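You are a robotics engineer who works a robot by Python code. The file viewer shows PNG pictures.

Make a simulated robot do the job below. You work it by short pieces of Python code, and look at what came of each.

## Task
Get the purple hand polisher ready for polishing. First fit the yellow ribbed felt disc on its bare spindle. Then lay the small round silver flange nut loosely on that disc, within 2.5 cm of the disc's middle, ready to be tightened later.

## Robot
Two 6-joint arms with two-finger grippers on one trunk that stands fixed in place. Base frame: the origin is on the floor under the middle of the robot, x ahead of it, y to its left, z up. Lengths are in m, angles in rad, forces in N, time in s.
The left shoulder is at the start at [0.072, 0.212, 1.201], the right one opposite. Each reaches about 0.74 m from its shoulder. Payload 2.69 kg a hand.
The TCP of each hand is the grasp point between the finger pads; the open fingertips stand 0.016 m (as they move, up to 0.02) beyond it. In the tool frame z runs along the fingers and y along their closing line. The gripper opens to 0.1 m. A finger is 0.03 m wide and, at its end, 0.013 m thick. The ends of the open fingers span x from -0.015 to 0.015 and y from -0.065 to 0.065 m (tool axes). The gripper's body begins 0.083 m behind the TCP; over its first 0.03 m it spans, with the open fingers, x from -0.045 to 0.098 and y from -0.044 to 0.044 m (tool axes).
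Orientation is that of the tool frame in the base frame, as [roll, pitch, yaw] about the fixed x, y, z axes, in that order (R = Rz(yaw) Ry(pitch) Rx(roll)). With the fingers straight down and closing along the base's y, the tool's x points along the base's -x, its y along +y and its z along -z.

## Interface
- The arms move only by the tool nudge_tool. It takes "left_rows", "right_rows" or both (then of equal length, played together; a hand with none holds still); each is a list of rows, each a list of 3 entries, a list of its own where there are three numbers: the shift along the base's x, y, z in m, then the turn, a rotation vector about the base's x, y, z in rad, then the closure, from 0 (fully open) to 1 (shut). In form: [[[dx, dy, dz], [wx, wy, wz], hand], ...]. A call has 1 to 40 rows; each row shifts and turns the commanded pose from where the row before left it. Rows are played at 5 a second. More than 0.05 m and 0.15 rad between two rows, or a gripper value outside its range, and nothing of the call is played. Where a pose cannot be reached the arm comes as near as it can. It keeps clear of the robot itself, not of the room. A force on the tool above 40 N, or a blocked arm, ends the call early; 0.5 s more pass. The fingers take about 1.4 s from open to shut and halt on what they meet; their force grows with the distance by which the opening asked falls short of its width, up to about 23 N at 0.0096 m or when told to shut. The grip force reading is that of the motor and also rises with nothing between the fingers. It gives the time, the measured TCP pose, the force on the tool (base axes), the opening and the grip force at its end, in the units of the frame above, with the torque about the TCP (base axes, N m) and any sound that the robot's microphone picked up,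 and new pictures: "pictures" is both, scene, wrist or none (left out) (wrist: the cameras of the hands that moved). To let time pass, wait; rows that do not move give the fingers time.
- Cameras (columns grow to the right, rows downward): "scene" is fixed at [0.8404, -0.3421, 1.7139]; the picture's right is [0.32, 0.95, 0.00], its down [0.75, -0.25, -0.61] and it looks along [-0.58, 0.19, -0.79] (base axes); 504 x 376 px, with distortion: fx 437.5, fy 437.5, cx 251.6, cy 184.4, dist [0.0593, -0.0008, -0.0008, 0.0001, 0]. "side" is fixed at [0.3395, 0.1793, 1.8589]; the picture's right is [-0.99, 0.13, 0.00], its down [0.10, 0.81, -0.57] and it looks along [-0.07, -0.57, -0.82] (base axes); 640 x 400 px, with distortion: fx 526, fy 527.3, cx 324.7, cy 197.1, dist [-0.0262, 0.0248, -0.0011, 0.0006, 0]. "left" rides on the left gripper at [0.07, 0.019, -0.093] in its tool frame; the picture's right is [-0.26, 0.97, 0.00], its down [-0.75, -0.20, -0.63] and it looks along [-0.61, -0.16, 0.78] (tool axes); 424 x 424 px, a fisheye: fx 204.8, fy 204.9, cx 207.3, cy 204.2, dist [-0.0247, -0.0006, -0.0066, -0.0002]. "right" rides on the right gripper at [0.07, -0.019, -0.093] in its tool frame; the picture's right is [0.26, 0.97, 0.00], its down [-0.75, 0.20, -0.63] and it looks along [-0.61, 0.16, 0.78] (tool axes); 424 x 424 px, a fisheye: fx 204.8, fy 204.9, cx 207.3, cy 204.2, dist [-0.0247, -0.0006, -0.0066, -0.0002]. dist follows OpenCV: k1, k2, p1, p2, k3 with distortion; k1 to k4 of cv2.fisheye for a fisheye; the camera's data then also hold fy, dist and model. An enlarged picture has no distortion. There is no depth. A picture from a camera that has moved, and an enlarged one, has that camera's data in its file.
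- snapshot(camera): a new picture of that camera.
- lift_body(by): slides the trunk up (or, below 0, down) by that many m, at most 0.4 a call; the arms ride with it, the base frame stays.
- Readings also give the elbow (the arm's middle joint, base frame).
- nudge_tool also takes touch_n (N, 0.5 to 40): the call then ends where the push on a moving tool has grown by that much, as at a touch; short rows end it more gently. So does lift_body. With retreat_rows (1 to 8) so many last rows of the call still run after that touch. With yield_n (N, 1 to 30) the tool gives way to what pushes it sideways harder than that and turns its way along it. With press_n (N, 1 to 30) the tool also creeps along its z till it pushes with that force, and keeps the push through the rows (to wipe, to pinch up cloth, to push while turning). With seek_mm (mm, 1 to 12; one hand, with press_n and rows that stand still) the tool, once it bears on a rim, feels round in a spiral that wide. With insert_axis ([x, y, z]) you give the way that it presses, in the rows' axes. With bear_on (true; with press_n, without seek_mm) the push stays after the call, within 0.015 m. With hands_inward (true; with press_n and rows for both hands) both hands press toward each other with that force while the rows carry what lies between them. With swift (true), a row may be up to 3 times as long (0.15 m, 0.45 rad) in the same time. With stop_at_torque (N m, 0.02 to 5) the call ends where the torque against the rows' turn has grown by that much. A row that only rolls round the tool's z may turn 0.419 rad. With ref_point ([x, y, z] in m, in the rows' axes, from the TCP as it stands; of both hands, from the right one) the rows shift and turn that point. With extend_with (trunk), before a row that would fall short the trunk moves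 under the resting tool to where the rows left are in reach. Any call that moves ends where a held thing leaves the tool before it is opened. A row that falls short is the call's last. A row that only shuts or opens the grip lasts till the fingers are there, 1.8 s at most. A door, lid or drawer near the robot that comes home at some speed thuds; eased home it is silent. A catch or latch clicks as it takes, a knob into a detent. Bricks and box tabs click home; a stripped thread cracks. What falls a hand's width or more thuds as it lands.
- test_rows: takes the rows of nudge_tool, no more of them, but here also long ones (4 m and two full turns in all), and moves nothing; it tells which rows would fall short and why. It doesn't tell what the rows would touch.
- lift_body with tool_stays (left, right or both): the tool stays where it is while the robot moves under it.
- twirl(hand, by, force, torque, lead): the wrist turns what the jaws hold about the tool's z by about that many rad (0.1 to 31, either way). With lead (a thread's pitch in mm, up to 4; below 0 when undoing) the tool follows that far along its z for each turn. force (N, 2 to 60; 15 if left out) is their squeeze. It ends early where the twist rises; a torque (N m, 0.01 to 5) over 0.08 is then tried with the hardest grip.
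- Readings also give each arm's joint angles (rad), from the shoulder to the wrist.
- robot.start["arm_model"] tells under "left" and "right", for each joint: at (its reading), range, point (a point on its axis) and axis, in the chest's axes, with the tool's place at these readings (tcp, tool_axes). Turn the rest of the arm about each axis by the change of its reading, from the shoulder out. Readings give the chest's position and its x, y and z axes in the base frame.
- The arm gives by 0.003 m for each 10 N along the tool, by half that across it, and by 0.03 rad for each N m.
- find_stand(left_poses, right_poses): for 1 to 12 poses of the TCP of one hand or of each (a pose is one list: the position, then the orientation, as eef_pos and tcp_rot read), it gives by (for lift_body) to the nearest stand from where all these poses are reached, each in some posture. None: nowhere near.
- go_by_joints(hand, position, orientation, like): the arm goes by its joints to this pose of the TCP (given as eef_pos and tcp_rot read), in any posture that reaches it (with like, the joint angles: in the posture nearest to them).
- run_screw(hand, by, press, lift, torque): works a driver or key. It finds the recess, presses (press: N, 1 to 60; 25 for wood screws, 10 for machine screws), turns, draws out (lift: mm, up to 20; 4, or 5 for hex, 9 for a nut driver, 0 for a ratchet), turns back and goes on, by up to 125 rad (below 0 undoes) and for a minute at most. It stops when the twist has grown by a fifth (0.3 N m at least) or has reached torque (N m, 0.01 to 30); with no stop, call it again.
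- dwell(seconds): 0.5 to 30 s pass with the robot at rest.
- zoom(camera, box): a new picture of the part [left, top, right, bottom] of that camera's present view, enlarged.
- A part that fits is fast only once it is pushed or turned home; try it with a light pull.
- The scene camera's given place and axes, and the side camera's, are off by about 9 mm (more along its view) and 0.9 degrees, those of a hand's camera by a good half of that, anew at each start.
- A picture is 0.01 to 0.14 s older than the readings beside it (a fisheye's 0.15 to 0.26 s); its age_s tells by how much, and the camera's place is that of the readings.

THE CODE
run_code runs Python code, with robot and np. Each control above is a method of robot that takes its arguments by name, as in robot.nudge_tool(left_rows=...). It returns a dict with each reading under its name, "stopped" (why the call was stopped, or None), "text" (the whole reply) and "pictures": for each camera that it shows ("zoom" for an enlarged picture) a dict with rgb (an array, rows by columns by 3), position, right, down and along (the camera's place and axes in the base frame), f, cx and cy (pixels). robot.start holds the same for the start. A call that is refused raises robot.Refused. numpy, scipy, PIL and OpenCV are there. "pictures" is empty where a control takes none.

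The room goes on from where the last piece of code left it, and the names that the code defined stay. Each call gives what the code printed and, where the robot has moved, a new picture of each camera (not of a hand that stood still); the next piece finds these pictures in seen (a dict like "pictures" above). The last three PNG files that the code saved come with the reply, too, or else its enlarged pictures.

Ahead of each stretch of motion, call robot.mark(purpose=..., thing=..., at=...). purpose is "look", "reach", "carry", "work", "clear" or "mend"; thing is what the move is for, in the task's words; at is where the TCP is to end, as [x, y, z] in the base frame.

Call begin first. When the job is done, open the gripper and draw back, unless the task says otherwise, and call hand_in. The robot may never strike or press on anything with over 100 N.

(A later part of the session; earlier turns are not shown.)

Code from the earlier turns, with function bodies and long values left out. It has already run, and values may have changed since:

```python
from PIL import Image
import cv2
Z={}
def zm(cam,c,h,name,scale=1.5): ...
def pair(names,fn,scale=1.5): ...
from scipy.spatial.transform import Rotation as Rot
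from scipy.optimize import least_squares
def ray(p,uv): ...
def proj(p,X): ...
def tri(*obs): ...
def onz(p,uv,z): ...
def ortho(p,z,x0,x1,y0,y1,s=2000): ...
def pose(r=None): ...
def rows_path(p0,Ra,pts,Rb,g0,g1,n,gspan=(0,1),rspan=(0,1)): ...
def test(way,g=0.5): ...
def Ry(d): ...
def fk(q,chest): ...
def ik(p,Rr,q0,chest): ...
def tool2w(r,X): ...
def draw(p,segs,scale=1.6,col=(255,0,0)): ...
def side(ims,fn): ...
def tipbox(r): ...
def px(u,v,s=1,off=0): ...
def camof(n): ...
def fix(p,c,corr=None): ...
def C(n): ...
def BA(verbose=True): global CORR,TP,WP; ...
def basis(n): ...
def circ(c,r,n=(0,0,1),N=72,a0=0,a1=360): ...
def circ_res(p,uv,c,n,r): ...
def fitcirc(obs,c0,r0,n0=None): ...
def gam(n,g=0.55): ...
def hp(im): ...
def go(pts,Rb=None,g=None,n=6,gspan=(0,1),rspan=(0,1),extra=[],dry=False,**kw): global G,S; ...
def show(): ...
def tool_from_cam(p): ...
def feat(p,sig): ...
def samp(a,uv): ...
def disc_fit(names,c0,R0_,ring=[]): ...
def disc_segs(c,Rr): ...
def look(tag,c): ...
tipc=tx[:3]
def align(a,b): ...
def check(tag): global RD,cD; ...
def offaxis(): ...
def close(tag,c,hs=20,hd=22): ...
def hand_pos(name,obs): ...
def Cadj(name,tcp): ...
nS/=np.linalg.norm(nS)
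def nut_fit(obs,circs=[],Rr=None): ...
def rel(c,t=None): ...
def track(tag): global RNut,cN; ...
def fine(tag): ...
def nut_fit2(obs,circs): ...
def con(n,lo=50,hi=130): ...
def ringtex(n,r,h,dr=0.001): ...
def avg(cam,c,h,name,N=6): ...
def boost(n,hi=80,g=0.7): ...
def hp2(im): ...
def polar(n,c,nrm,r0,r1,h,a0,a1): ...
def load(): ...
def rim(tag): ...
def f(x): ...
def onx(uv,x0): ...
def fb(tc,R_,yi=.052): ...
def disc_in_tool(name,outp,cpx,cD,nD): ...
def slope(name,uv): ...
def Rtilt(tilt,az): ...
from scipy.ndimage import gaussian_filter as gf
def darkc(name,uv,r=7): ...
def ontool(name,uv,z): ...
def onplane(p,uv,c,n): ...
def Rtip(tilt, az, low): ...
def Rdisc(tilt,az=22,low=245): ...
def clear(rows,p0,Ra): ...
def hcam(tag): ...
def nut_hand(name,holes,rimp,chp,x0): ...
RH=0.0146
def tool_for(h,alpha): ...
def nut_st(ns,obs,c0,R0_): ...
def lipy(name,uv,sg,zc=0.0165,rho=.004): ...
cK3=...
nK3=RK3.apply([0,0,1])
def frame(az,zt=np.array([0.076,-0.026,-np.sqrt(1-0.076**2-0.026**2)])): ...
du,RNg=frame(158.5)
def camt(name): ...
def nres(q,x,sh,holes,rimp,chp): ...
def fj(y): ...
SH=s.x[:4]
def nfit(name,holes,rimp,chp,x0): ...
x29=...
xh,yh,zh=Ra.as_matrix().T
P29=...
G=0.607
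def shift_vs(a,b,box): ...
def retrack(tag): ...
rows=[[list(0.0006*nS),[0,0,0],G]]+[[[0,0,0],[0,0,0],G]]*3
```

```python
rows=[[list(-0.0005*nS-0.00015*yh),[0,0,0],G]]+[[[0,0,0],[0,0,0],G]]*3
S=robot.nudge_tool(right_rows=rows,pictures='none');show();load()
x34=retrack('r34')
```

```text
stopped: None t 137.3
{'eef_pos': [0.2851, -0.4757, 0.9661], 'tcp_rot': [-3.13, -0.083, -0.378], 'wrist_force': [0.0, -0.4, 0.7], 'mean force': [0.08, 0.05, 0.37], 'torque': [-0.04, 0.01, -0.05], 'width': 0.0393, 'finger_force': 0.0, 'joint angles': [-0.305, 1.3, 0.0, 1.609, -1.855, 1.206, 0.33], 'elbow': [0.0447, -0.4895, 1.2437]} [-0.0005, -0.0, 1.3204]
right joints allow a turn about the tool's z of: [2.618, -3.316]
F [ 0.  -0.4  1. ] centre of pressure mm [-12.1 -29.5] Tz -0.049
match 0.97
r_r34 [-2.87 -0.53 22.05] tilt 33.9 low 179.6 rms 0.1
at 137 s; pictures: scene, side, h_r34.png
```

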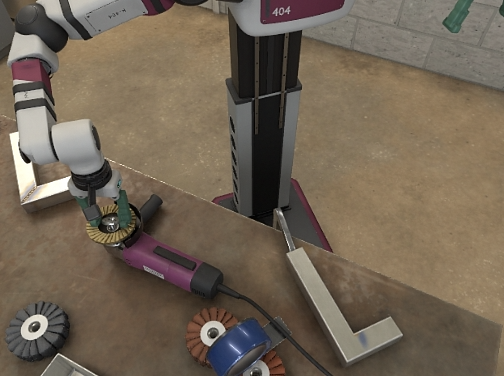

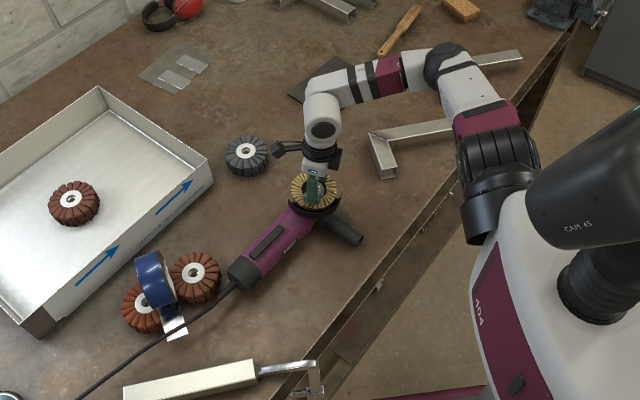

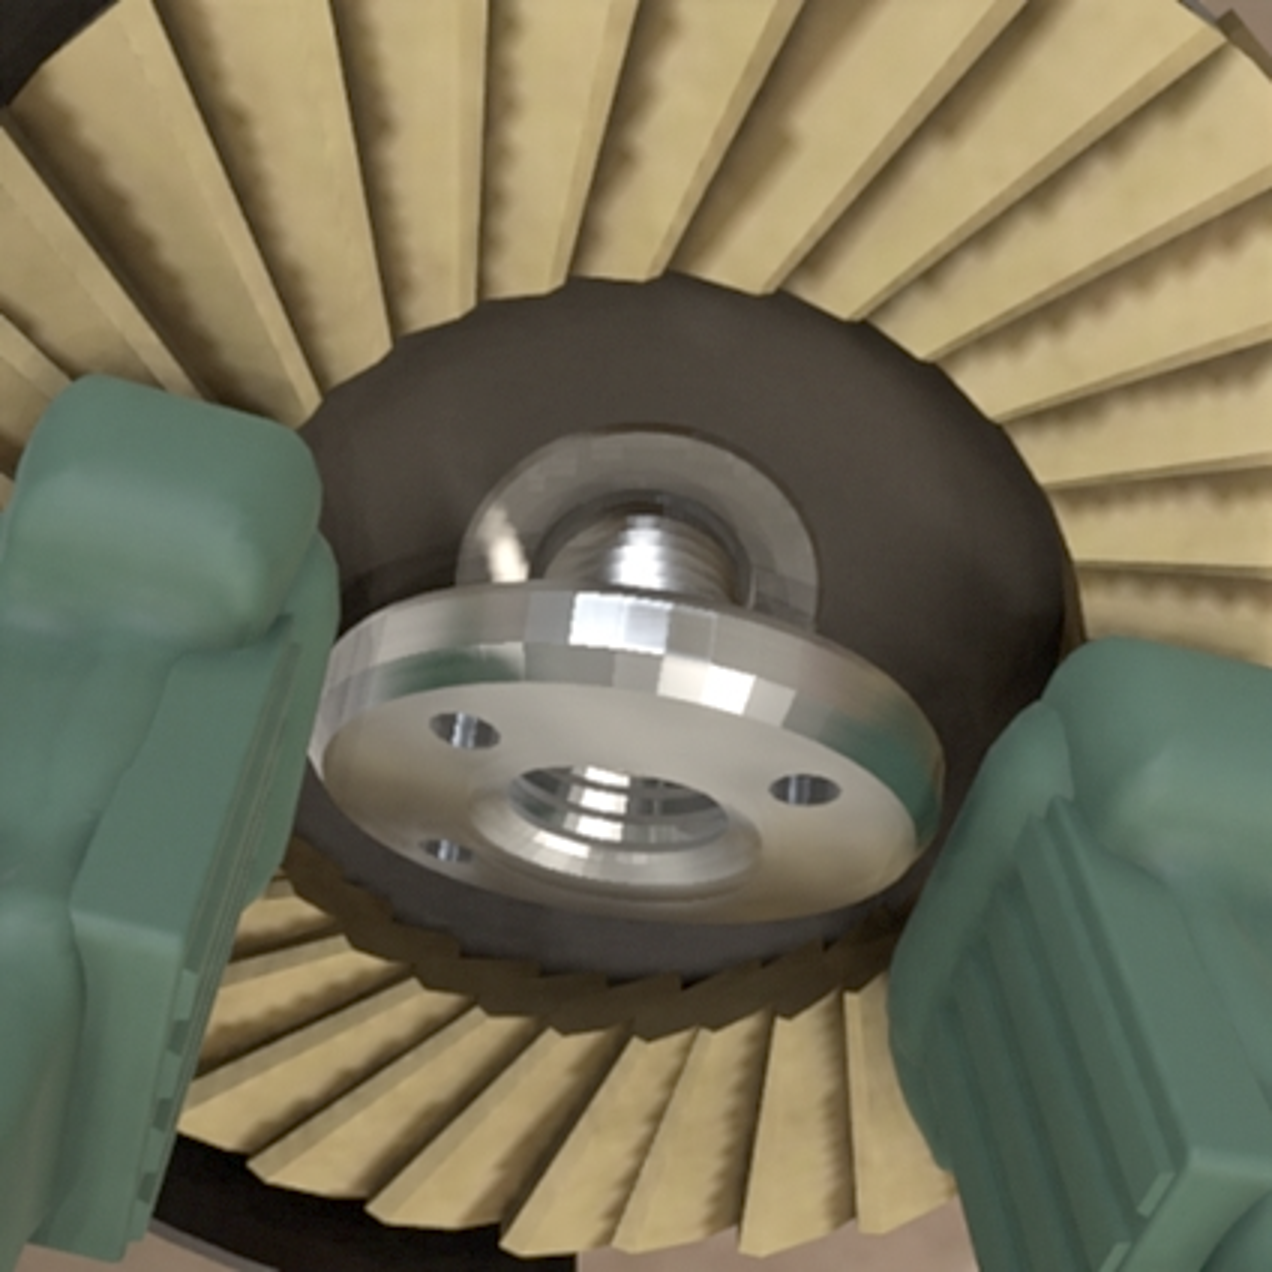

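```python
rows=[[[0,0,0],[0,0,0],0.65]]*3
S=robot.nudge_tool(right_rows=rows,pictures='none');G=0.65;show();load()
x35=retrack('r35')
```

```text
stopped: None t 138.5
{'eef_pos': [0.2852, -0.4755, 0.9664], 'tcp_rot': [-3.13, -0.083, -0.378], 'wrist_force': [0.5, 0.8, 0.8], 'mean force': [-0.21, -0.03, 0.91], 'torque': [0.01, 0.0, -0.01], 'width': 0.0376, 'finger_force': 4.5, 'joint angles': [-0.305, 1.3, 0.0, 1.609, -1.855, 1.206, 0.33], 'elbow': [0.0447, -0.4895, 1.2437]} [-0.0005, 0.0001, 1.3204]
right joints allow a turn about the tool's z of: [2.618, -3.316]
F [0.5 0.8 1.1] centre of pressure mm [-13.4  -8.5] Tz -0.012
match 0.95
r_r35 [-2.99 -0.45 22.42] tilt 33.9 low 180.0 rms 0.1
at 139 s; pictures: scene, side, h_r35.png
```

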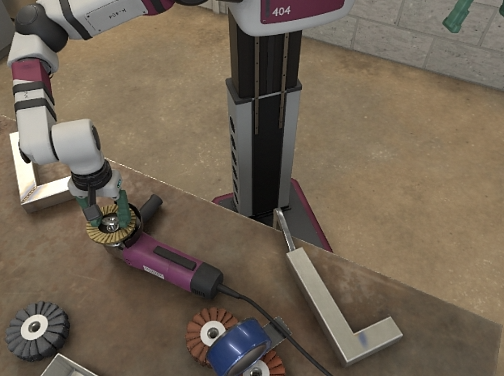

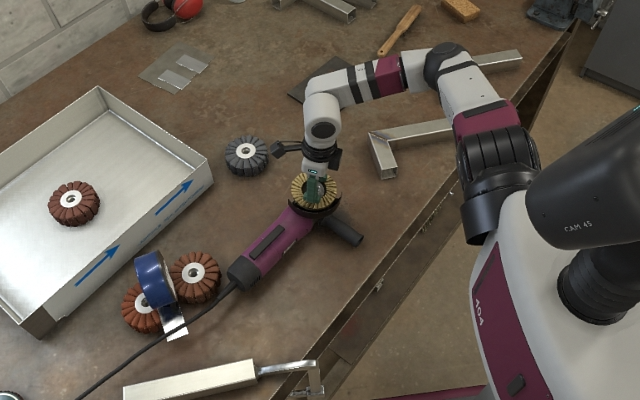

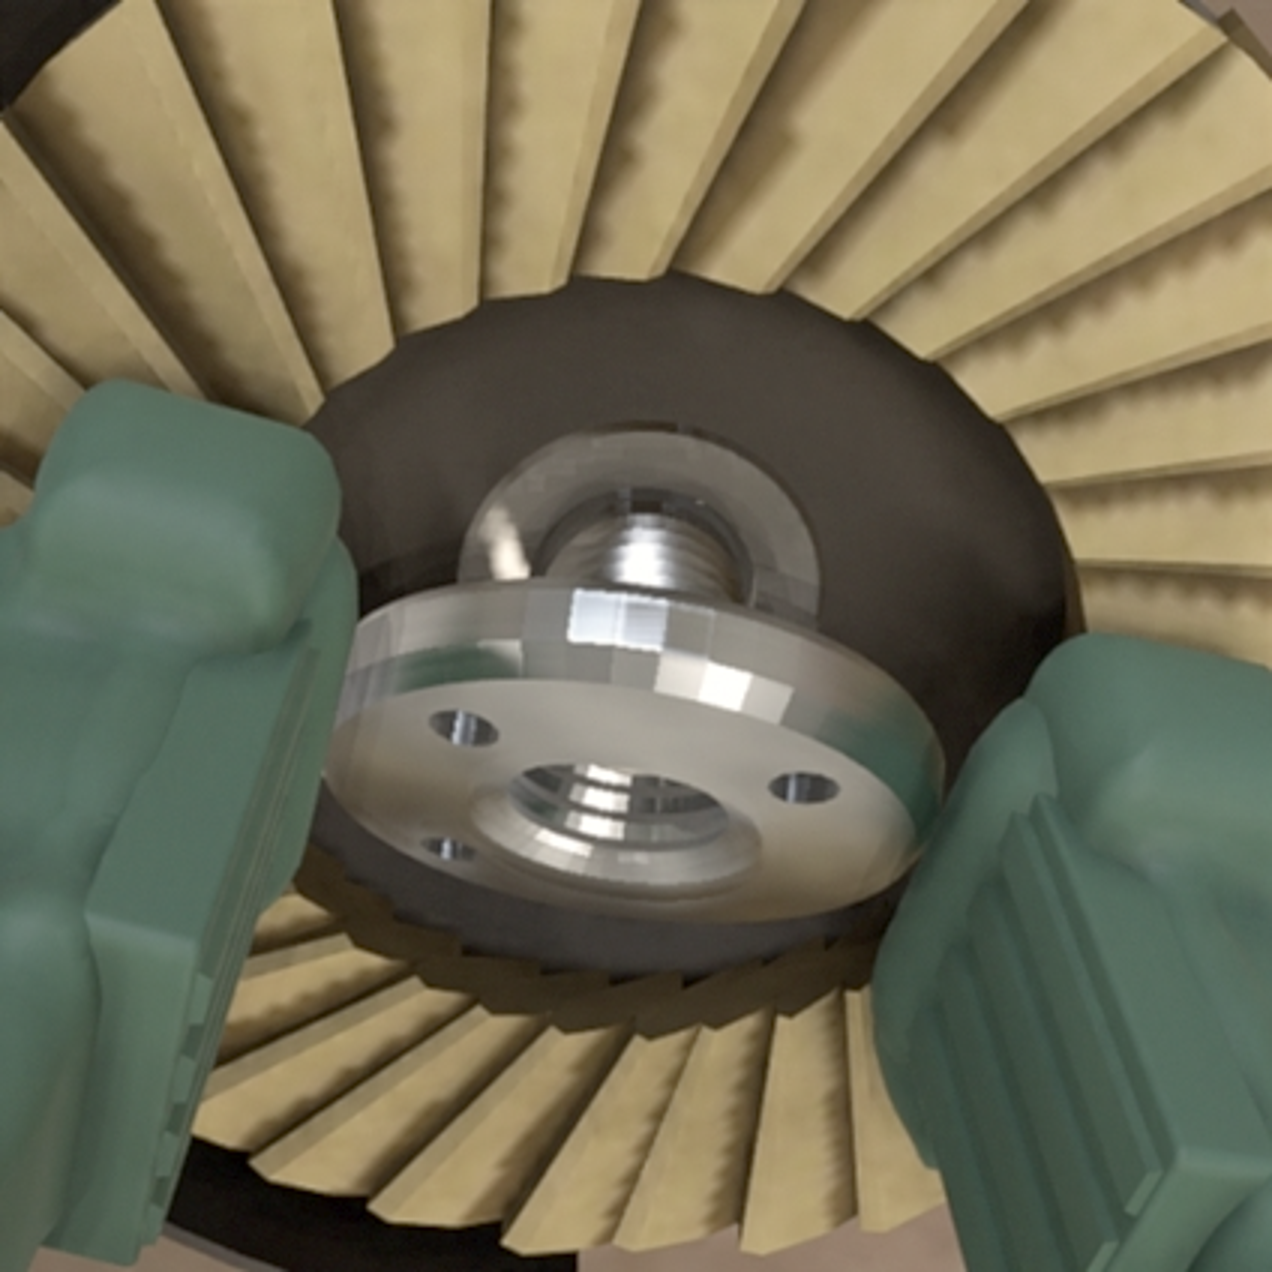

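```python
robot.mark(purpose='carry',thing='silver flange nut',at=[0.277,-0.472,0.972])
rows=[[list(0.001*nS),[0,0,0],G],[list(0.0017*nS),[0,0,0],G],[list(0.0016*nS),[0,0,0],G]]+[[[0,0,0],[0,0,0],G]]*2
S=robot.nudge_tool(right_rows=rows,pictures='none');show()
ns=close('r36',tipc,26,30)
side([draw(gam(k,.7),[circ(cK3,0.019,nK3)],1.7) for k in ns],'r36.png')
x36=retrack('r36')
```

```text
stopped: stopped in row 4 (right hand): the held thing left the tool; the commanded pose is now the measured one t 139.7
{'eef_pos': [0.2855, -0.4752, 0.9678], 'tcp_rot': [-3.132, -0.083, -0.378], 'wrist_force': [0.8, -0.3, -0.2], 'torque': [-0.03, -0.02, -0.01], 'width': 0.0354, 'finger_force': 0.0, 'joint angles': [-0.307, 1.311, 0.0, 1.614, -1.847, 1.206, 0.335], 'elbow': [0.043, -0.489, 1.2486]} [-0.0004, -0.0001, 1.3204]
right joints allow a turn about the tool's z of: [2.618, -3.316]
stopped in row 4 (right hand): the held thing left the tool; the commanded pose is now the measured one
match 0.67
r_r36 [-1.58 -2.04 22.17] tilt 34.6 low 184.9 rms 0.1
at 140 s; pictures: scene, side, r36.png, h_r36.png
```

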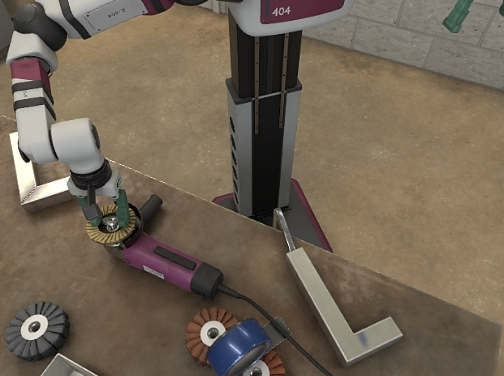

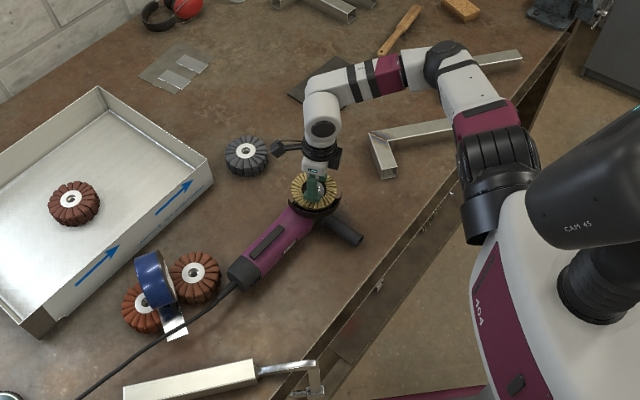

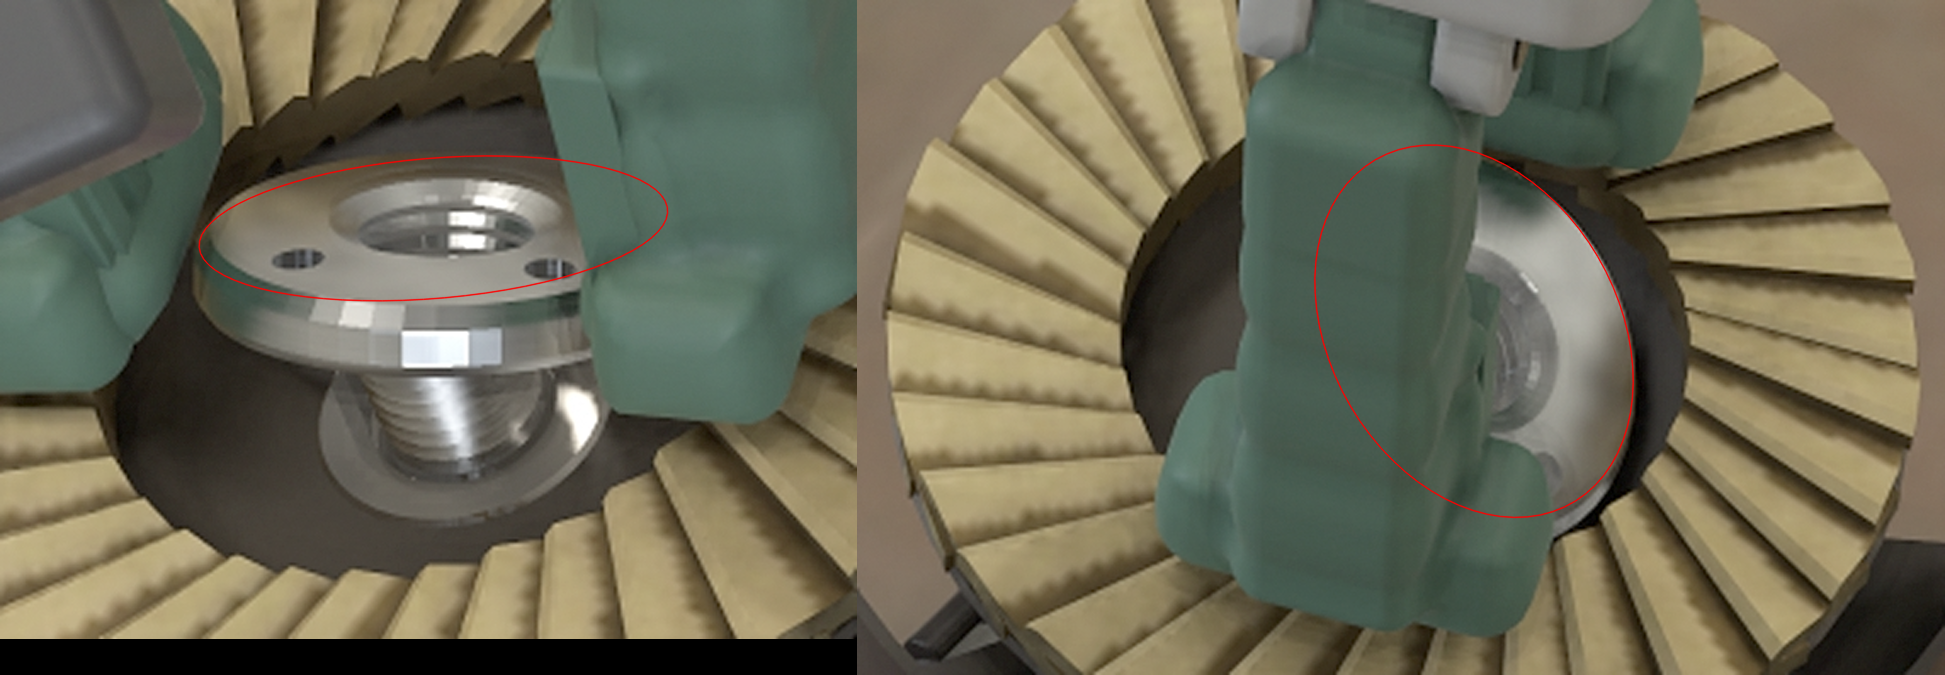

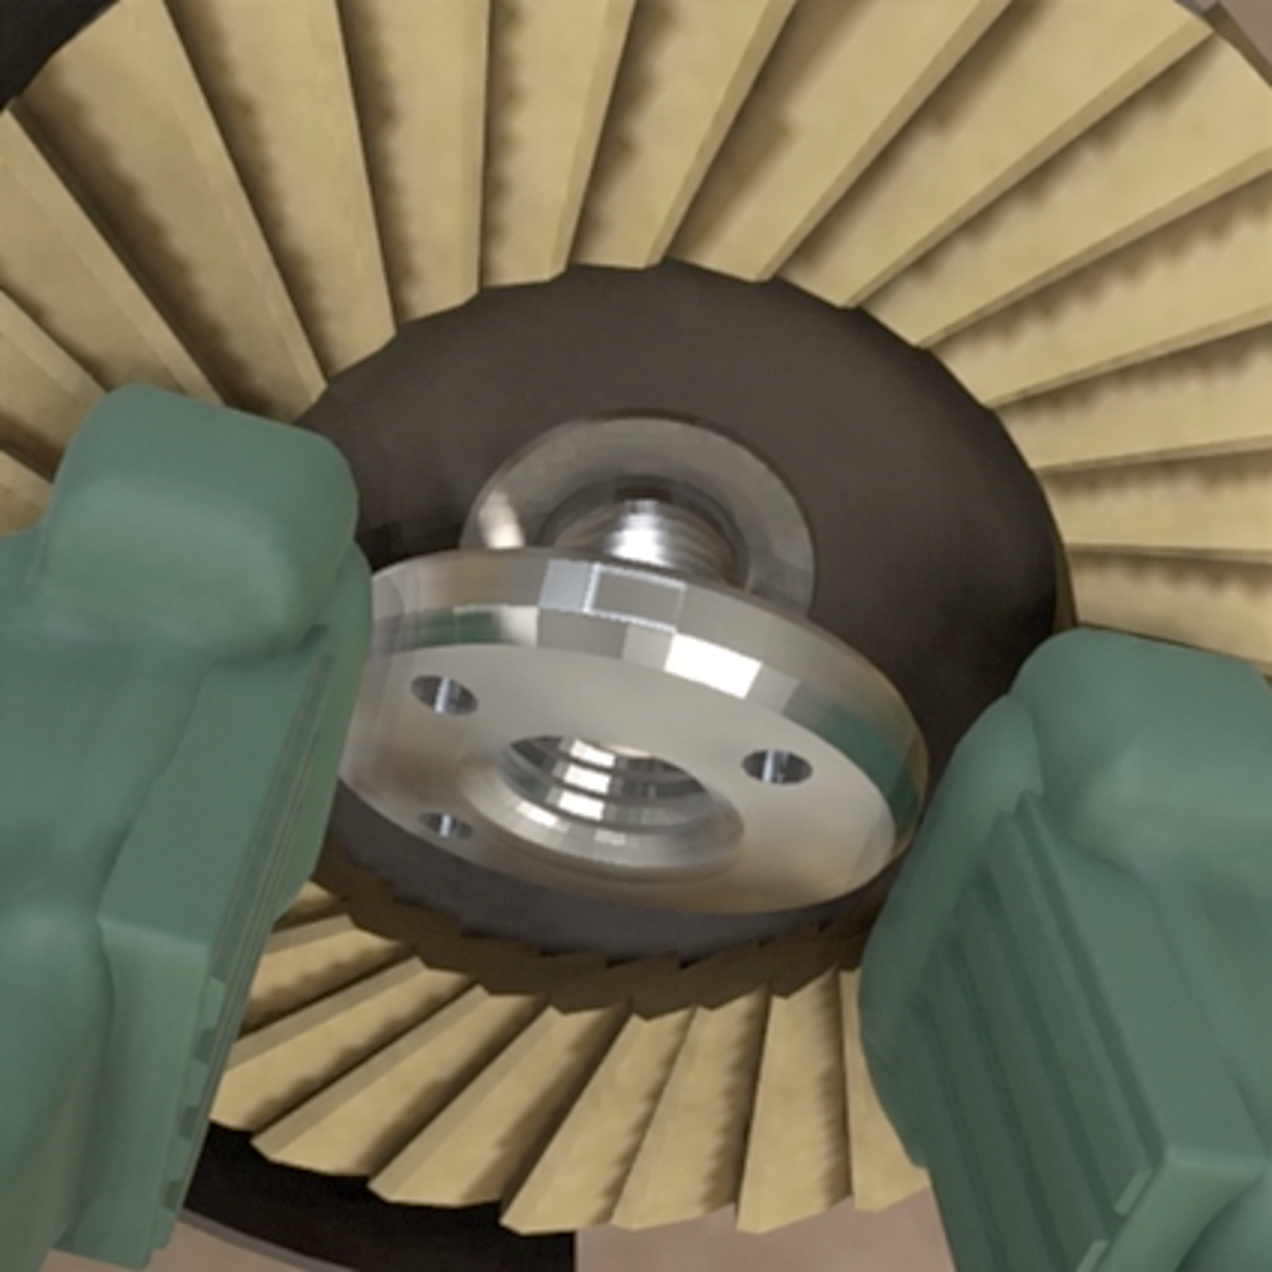

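```python
x36=nfit('r_r36',[(447,825),(445,695),(777,767)],[(360,662),(440,644),(535,645),(625,660),(745,697),(850,765),(893,830),(865,885),(760,913),(640,905),(490,862),(380,808)],[(460,775),(495,742),(580,733),(680,762),(745,828),(715,862),(630,870),(520,840)],x35)
p0,Ra=pose()
n36=Ra.apply(Rot.from_rotvec([*x36[3:5],0]).apply([0,0,-1]));ld=n36-(n36@nS)*nS;azU=np.degrees(np.arctan2(ld[1],ld[0]))%360;print('low az',azU)
# reading-frame offset of the point midway between the lips
R34=Rot.from_euler('xyz',[-3.13,-0.083,-0.378]);p34=np.array([0.2851,-0.4757,0.9661])
M34=cK3-0.0002*nS+R34.apply(np.array([-0.0003,-0.00025,0.020])-x34[:3]);w0=M34-p34-R34.apply([0,0,0.0205]);print('w0',w0,'lip over tip',(M34-tipc)@nS)
def setu(az,delta):
    global du,dv,RV
    du,Rf=frame(az);dv=np.cross(nS,du)
    RV=Rot.from_rotvec(-dv*np.radians(delta))*Rf*Rot.from_rotvec([0,0,np.pi/2])
def tcpA(uA,zA,v=0,half=0.0212):
    yv=RV.apply([0,1,0]);Mx=tipc+uA*du+zA*nS+v*dv+half*yv
    return Mx-w0-RV.apply([0,0,0.0205])
setu(azU,5.5);print('tool y . du',RV.apply([0,1,0])@du,'rise of B',RV.apply([0,1,0])@nS,RV.as_euler('xyz'))
pHov=tcpA(-0.0105,0.0215);print(pHov)
robot.mark(purpose='reach',thing='silver flange nut',at=list(tcpA(-0.0105,0.018).round(4)))
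pre=[[list(0.004*nS),[0,0,0],0.61],[list(0.007*nS),[0,0,0],0.61],[list(0.005*nS),[0,0,0],0.61]]
p1=p0+0.016*nS
rows=pre+rows_path(p1,Ra,[p1+0.008*nS,pHov+0.006*nS,pHov],RV,0.61,0.67,15,(0.5,0.55),(0,1))+[[[0,0,0],[0,0,0],0.67]]*2
print('max turn',max(np.linalg.norm(r[1]) for r in rows),robot.test_rows(right_rows=rows)['text'].split('\nat ')[0])
pp,Rp=p0.copy(),Ra
for r in rows:
    pp=pp+r[0];Rp=Rot.from_rotvec(r[1])*Rp;w_=0.05*(1-r[2])
    X=pp+w0+Rp.apply([[x_,sy*(w_+dy),0.025] for x_ in np.linspace(-.016,.016,5) for sy in(1,-1) for dy in (0.002,.008,.015)])
    print(round(float(((X-tipc)@nS).min()*1000),1),end=' ')
```

```text
r_r36 [-2.84 -1.39 24.42] tilt 34.0 low 188.3 rms 0.1
low az 149.8670038975566
w0 [-0.0016  0.0007 -0.0018] lip over tip 0.005757204760129684
tool y . du 0.9949939416735313 rise of B 0.09993525344279709 [ 3.1245  0.0157 -2.0966]
[ 0.2806 -0.4719  0.9835]
max turn 0.15763665563658213 every row is in reach
6.8 13.8 18.8 19.0 19.4 19.9 20.5 21.1 21.7 22.2 21.9 21.0 19.8 18.8 17.8 17.0 16.3 15.9 15.9 15.9
at 140 s; pictures: scene, side
```

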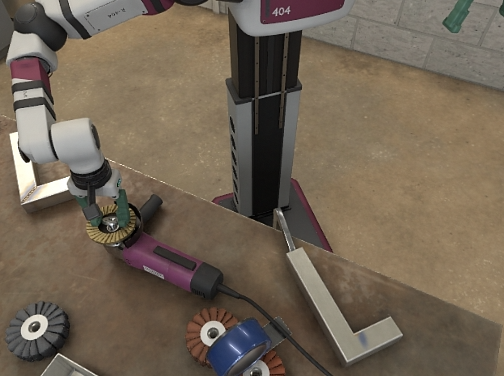

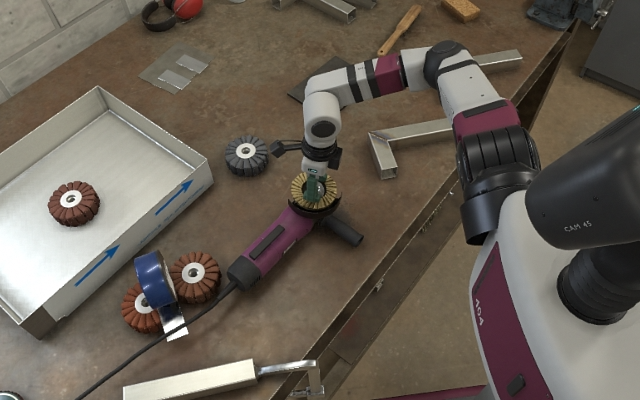

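```python
pHov=tcpA(-0.0105,0.0225)
rows=pre+rows_path(p1,Ra,[p1+0.008*nS,pHov+0.006*nS,pHov],RV,0.61,0.67,17,(0.5,0.55),(0,1))+[[[0,0,0],[0,0,0],0.67]]*2
S=robot.nudge_tool(right_rows=rows,pictures='both');G=0.67;show()
ns=close('r37',tipc+0.004*nS,30,32)
side([draw(gam(k,.7),[],1.7) for k in ns],'r37.png')
p=zm('right',(212,172),110,'r_r37');Image.fromarray((255*(p['rgb']/255.)**.7).astype(np.uint8)).resize((1272,1272),Image.BICUBIC).save('h_r37.png')
```

```text
stopped: None t 144.1
{'eef_pos': [0.2808, -0.4711, 0.9851], 'tcp_rot': [3.128, 0.01, -2.096], 'wrist_force': [-0.4, 0.0, -0.3], 'mean force': [-0.35, 0.04, -0.02], 'torque': [0.03, 0.02, 0.02], 'width': 0.0333, 'finger_force': 0.1, 'joint angles': [-0.262, 1.335, 0.0, 1.595, -1.787, 1.333, 2.039], 'elbow': [0.0542, -0.4904, 1.2505]} [-0.0005, -0.0001, 1.3204]
right joints allow a turn about the tool's z of: [0.873, -4.887]
at 144 s; pictures: scene, right, side, r37.png, h_r37.png
```

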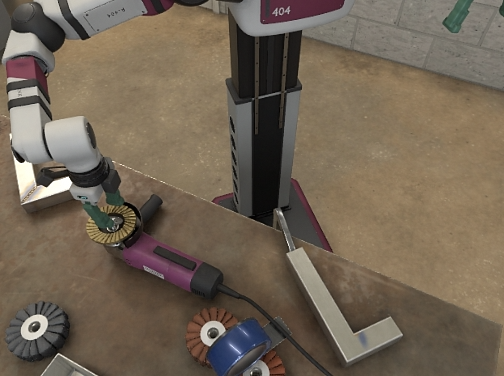

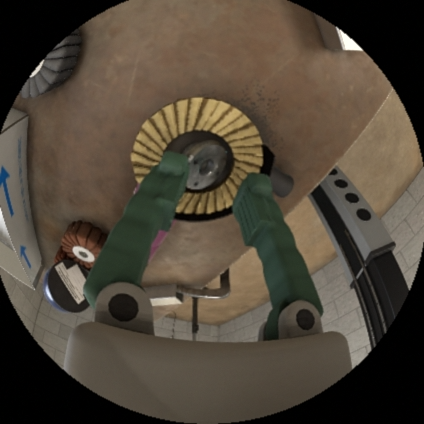

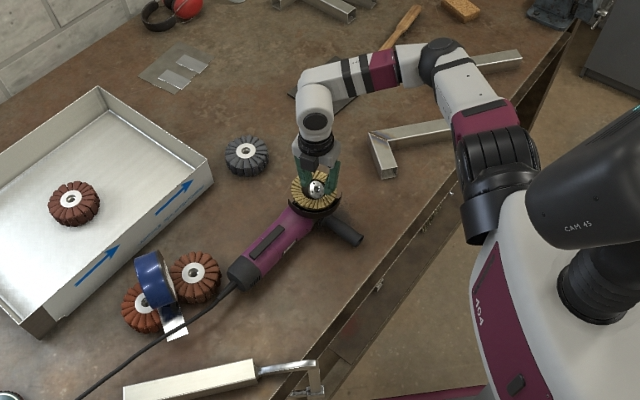

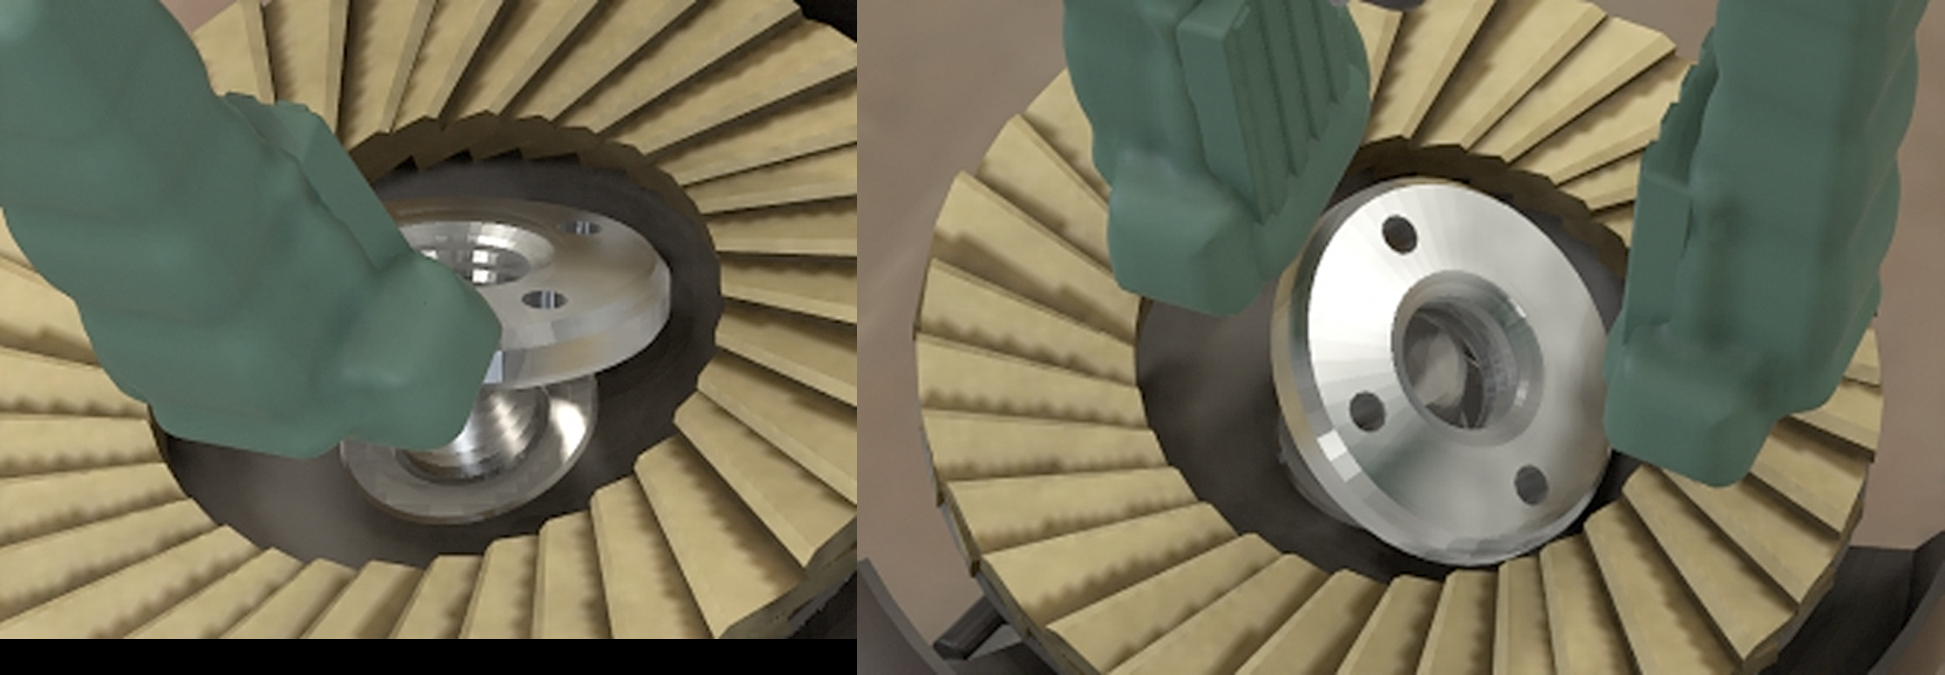

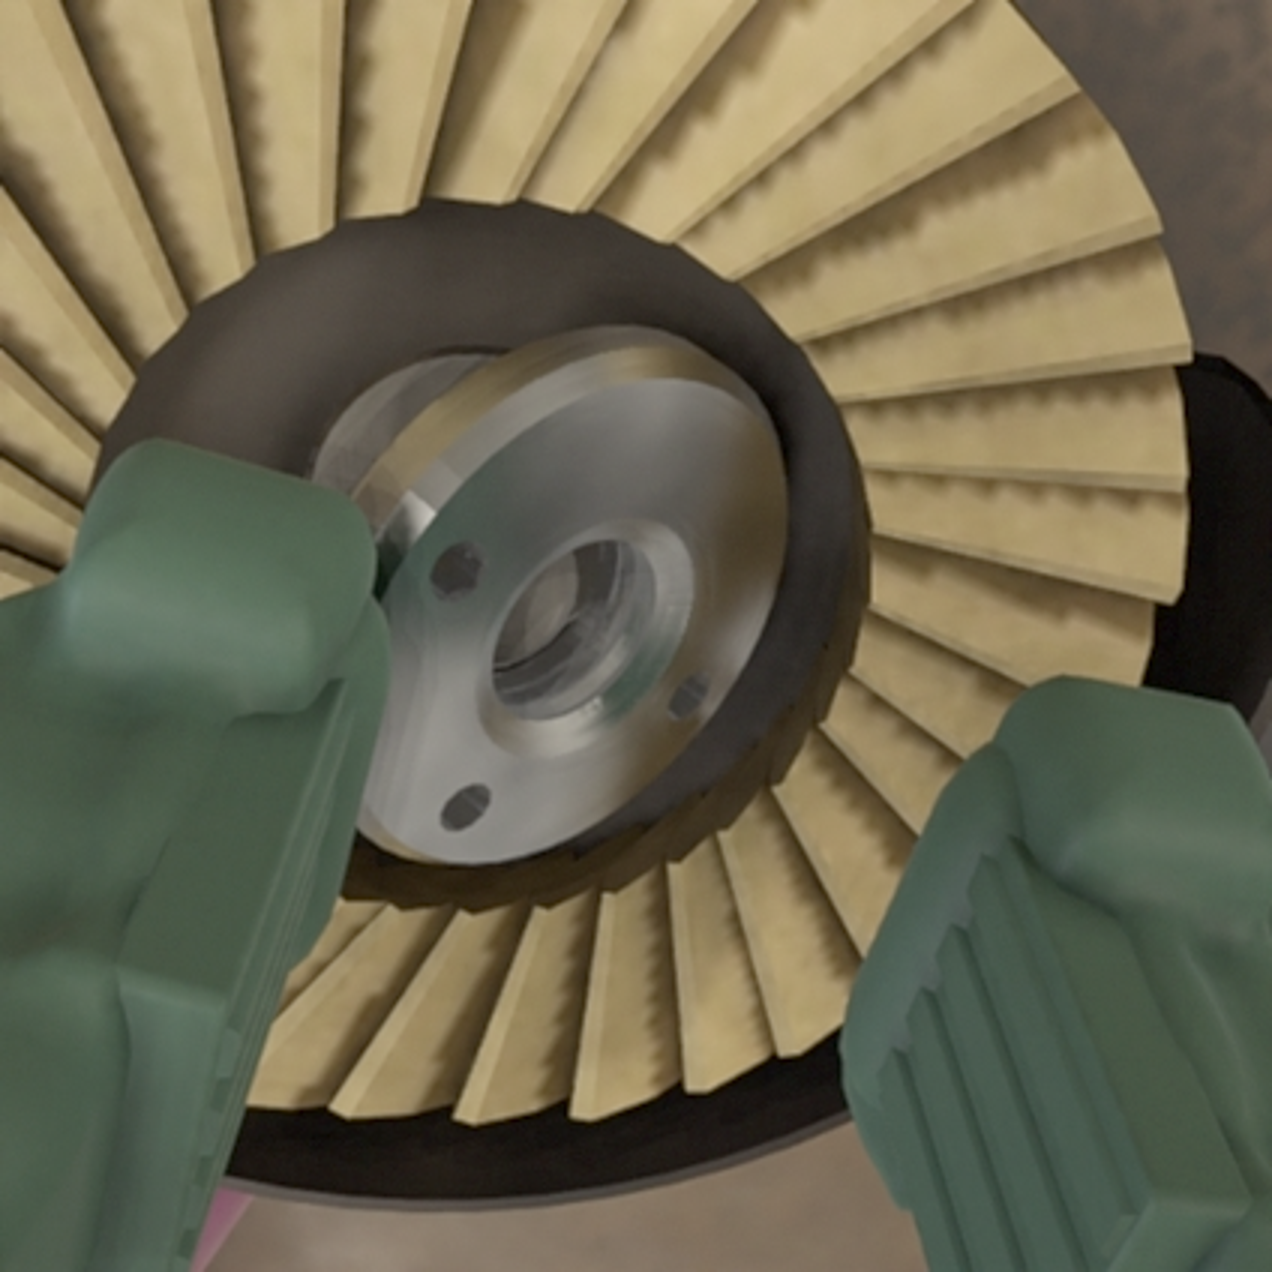

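```python
print(SH,RH)
holes=[(465,807),(457,571),(689,697)]
rim=[(385,610),(440,510),(540,420),(660,378),(760,410),(787,520),(755,640),(680,755),(580,832),(470,864),(390,835)]
ch=[(482,690),(520,585),(620,520),(692,580),(660,690),(560,758),(500,738)]
p=zm('right',(212,172),110,'r_r38')
im=cv2.resize(p['rgb'],None,fx=3,fy=3,interpolation=cv2.INTER_CUBIC)
Image.fromarray(im).save('r38.png')
print(im.shape)
```

```text
[0.0144 0.0003 0.0094 0.0008] 0.0146
(1272, 1272, 3)
at 144 s; pictures: r38.png
```

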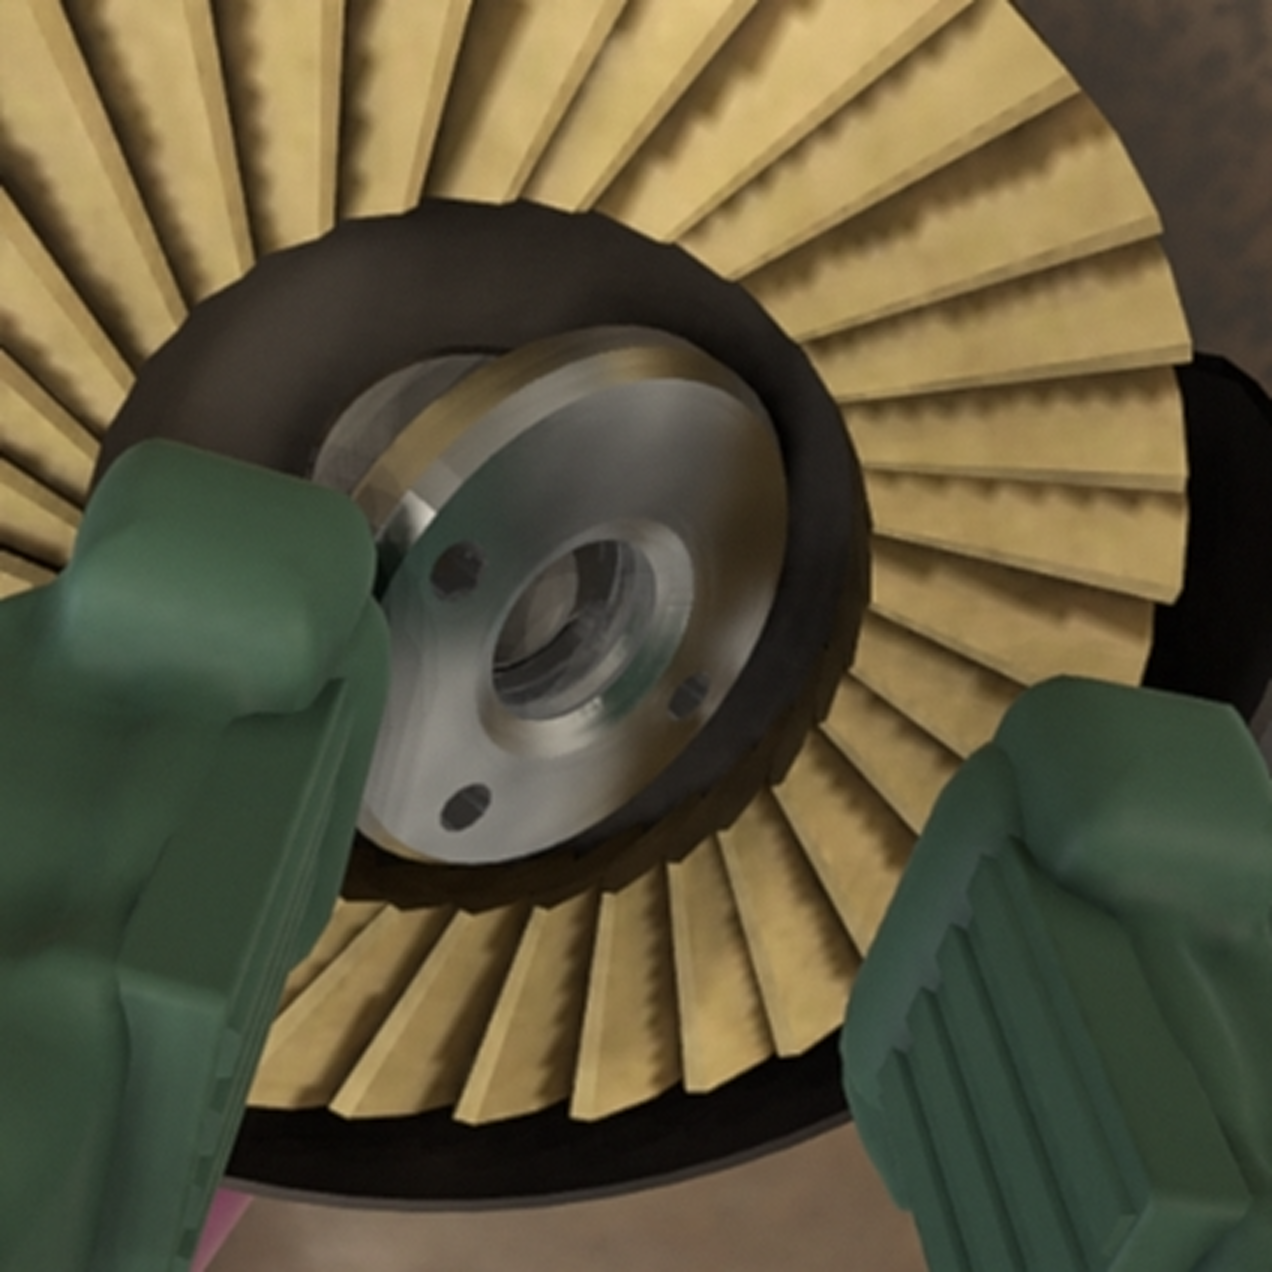

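```python
best=None
for sp in np.arange(0,6.28,0.8):
    try:
        x=nfit('r_r38',holes,rim,ch,np.array([0,-.004,.034,0.7,0,sp]))
        q=camt('r_r38');c=(nres(q,x,SH,holes,rim,ch)**2).mean()
        if best is None or c<best[0]: best=(c,x)
    except Exception as e: print(e)
x38=best[1];print(x38)
n38=Rot.from_rotvec([*x38[3:5],0]).apply([0,0,-1])
# high edge in tool frame
up=RV.inv().apply(nS); print('up in tool',up)
hd=up-(up@n38)*n38;hd/=np.linalg.norm(hd)
E=x38[:3]+0.0188*hd;print('high edge (tool mm)',(E*1000).round(1),'low edge',((x38[:3]-0.0188*hd)*1000).round(1))
LA=np.array([-0.0003,-0.00025-0.0212,0.020]);LB=np.array([-0.0003,-0.00025+0.0212,0.020])
ut=RV.inv().apply(du);vt=RV.inv().apply(dv)
for nm,L in (('A',LA),('B',LB)):
    d=L-E;print(nm,'rel high edge u,v,z',[round(d@a*1000,1) for a in (ut,vt,up)])
print('tilt vs spindle',np.degrees(np.arccos(n38@up)), 'low dir in u,v',-hd@ut,-hd@vt)
q=camt('r_r38')
im=draw(q,[circ(x38[:3],0.0188,n38),np.array([LA+[-.01,0,0],LA+[.01,0,0]]),np.array([LB+[-.01,0,0],LB+[.01,0,0]]),circ(LA,0.004,(1,0,0)),circ(LB,0.004,(1,0,0))],3)
Image.fromarray(im).save('r38f.png')
_=zm('right',(212,172),110,'tmp')
```

```text
r_r38 [-5.24 -2.71 51.44] tilt 32.7 low 82.2 rms 1.75
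r_r38 [-5.24 -2.71 51.45] tilt 32.7 low 82.2 rms 1.75
r_r38 [-5.24 -2.71 51.45] tilt 32.7 low 82.2 rms 1.75
r_r38 [-5.24 -2.71 51.45] tilt 32.7 low 82.2 rms 1.75
r_r38 [-5.24 -2.71 51.45] tilt 32.7 low 82.2 rms 1.75
r_r38 [-5.24 -2.71 51.44] tilt 32.7 low 82.2 rms 1.75
r_r38 [-5.24 -2.71 51.44] tilt 32.7 low 82.2 rms 1.75
r_r38 [-5.24 -2.71 51.44] tilt 32.7 low 82.2 rms 1.75
[-0.0052 -0.0027  0.0514  0.5652 -0.0775 -2.2915]
up in tool [ 0.0082  0.0999 -0.995 ]
high edge (tool mm) [ -7.6 -18.4  41.3] low edge [-2.9 12.9 61.6]
A rel high edge u,v,z [np.float64(-5.2), np.float64(7.1), np.float64(20.9)]
B rel high edge u,v,z [np.float64(37.0), np.float64(7.1), np.float64(25.2)]
tilt vs spindle 26.941777495762476 low dir in u,v 0.8818332048220306 0.13070700003301808
at 144 s; pictures: r38f.png
```

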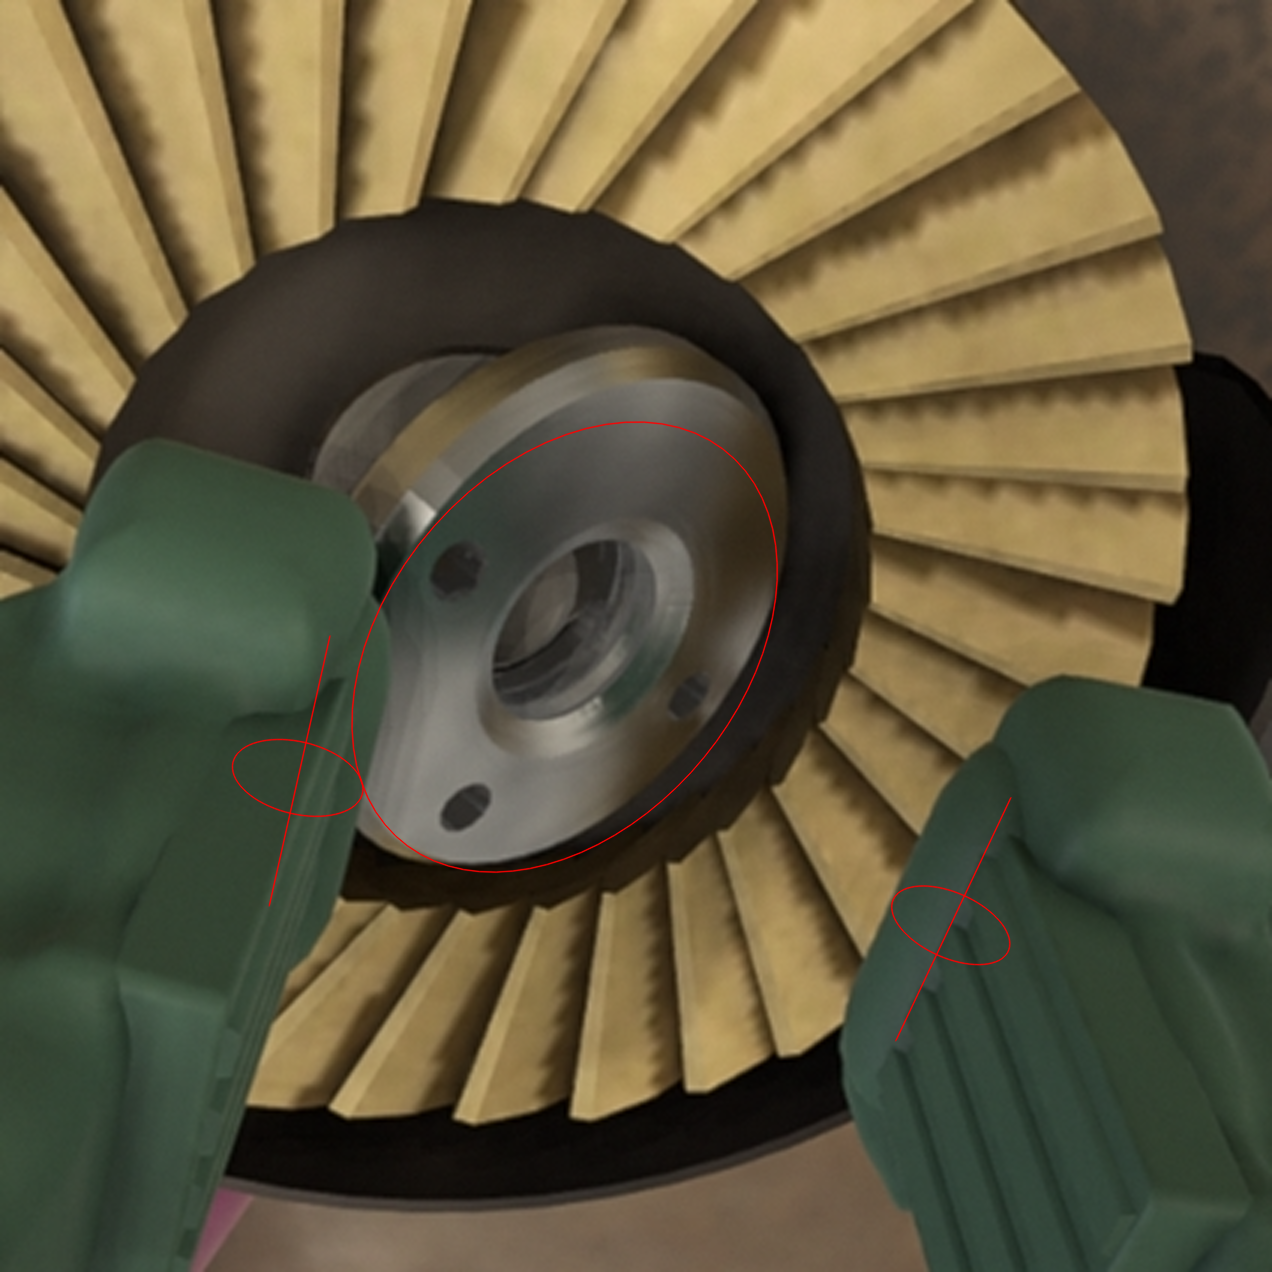

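```python
def fitall(name,holes,rim,ch,x0s):
    q=camt(name);best=None
    for x0 in x0s:
        for hl in (holes,holes[::-1]):
            for sp in np.arange(0,6.28,1.57):
                s=least_squares(lambda x:nres(q,x,SH,hl,rim,ch),np.r_[x0,sp],x_scale=[.001]*3+[.02]*3)
                if best is None or s.cost<best[0]: best=(s.cost,s.x,np.sqrt((s.fun**2).mean()))
    x=best[1];n=Rot.from_rotvec([*x[3:5],0]).apply([0,0,-1])
    _,Rt=pose();up=Rt.inv().apply(nS);ut=Rt.inv().apply(du);vt=Rt.inv().apply(dv)
    hd=up-(up@n)*n;hd/=np.linalg.norm(hd)
    print(name,'centre',(x[:3]*1000).round(1),'rms',round(best[2]*1000,2),'tilt vs spindle',np.degrees(np.arccos(n@up)).round(1),'n in u,v',(n@ut).round(3),(n@vt).round(3))
    e=-(ut-(ut@n)*n);e/=np.linalg.norm(e);E=x[:3]+0.0188*e;F=x[:3]-0.0188*e
    for nm,L,P in (('A rel near edge',LA,E),('B rel far edge',LB,F)):
        d=L-P;print(nm,'u,v,z',[round(float(d@a*1000),1) for a in (ut,vt,up)])
    return x,n
x38,n38=fitall('r_r38',[(465,807),(457,571),None,(689,697)],rim,ch,[[0,-.004,.034,0.7,0]])
q=camt('r_r38')
im=draw(q,[circ(x38[:3],0.0188,n38),np.array([LA+[-.01,0,0],LA+[.01,0,0]]),np.array([LB+[-.01,0,0],LB+[.01,0,0]]),circ(LA,0.004,(1,0,0)),circ(LB,0.004,(1,0,0))],3)
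Image.fromarray(im).save('r38g.png')
_=zm('right',(212,172),110,'tmp')
```

```text
r_r38 centre [ 3.  -4.3 39.9] rms 0.13 tilt vs spindle 33.7 n in u,v 0.555 0.012
A rel near edge u,v,z [-3.3, -3.7, 7.7]
B rel far edge u,v,z [7.6, -3.4, 32.7]
at 144 s; pictures: r38g.png
```

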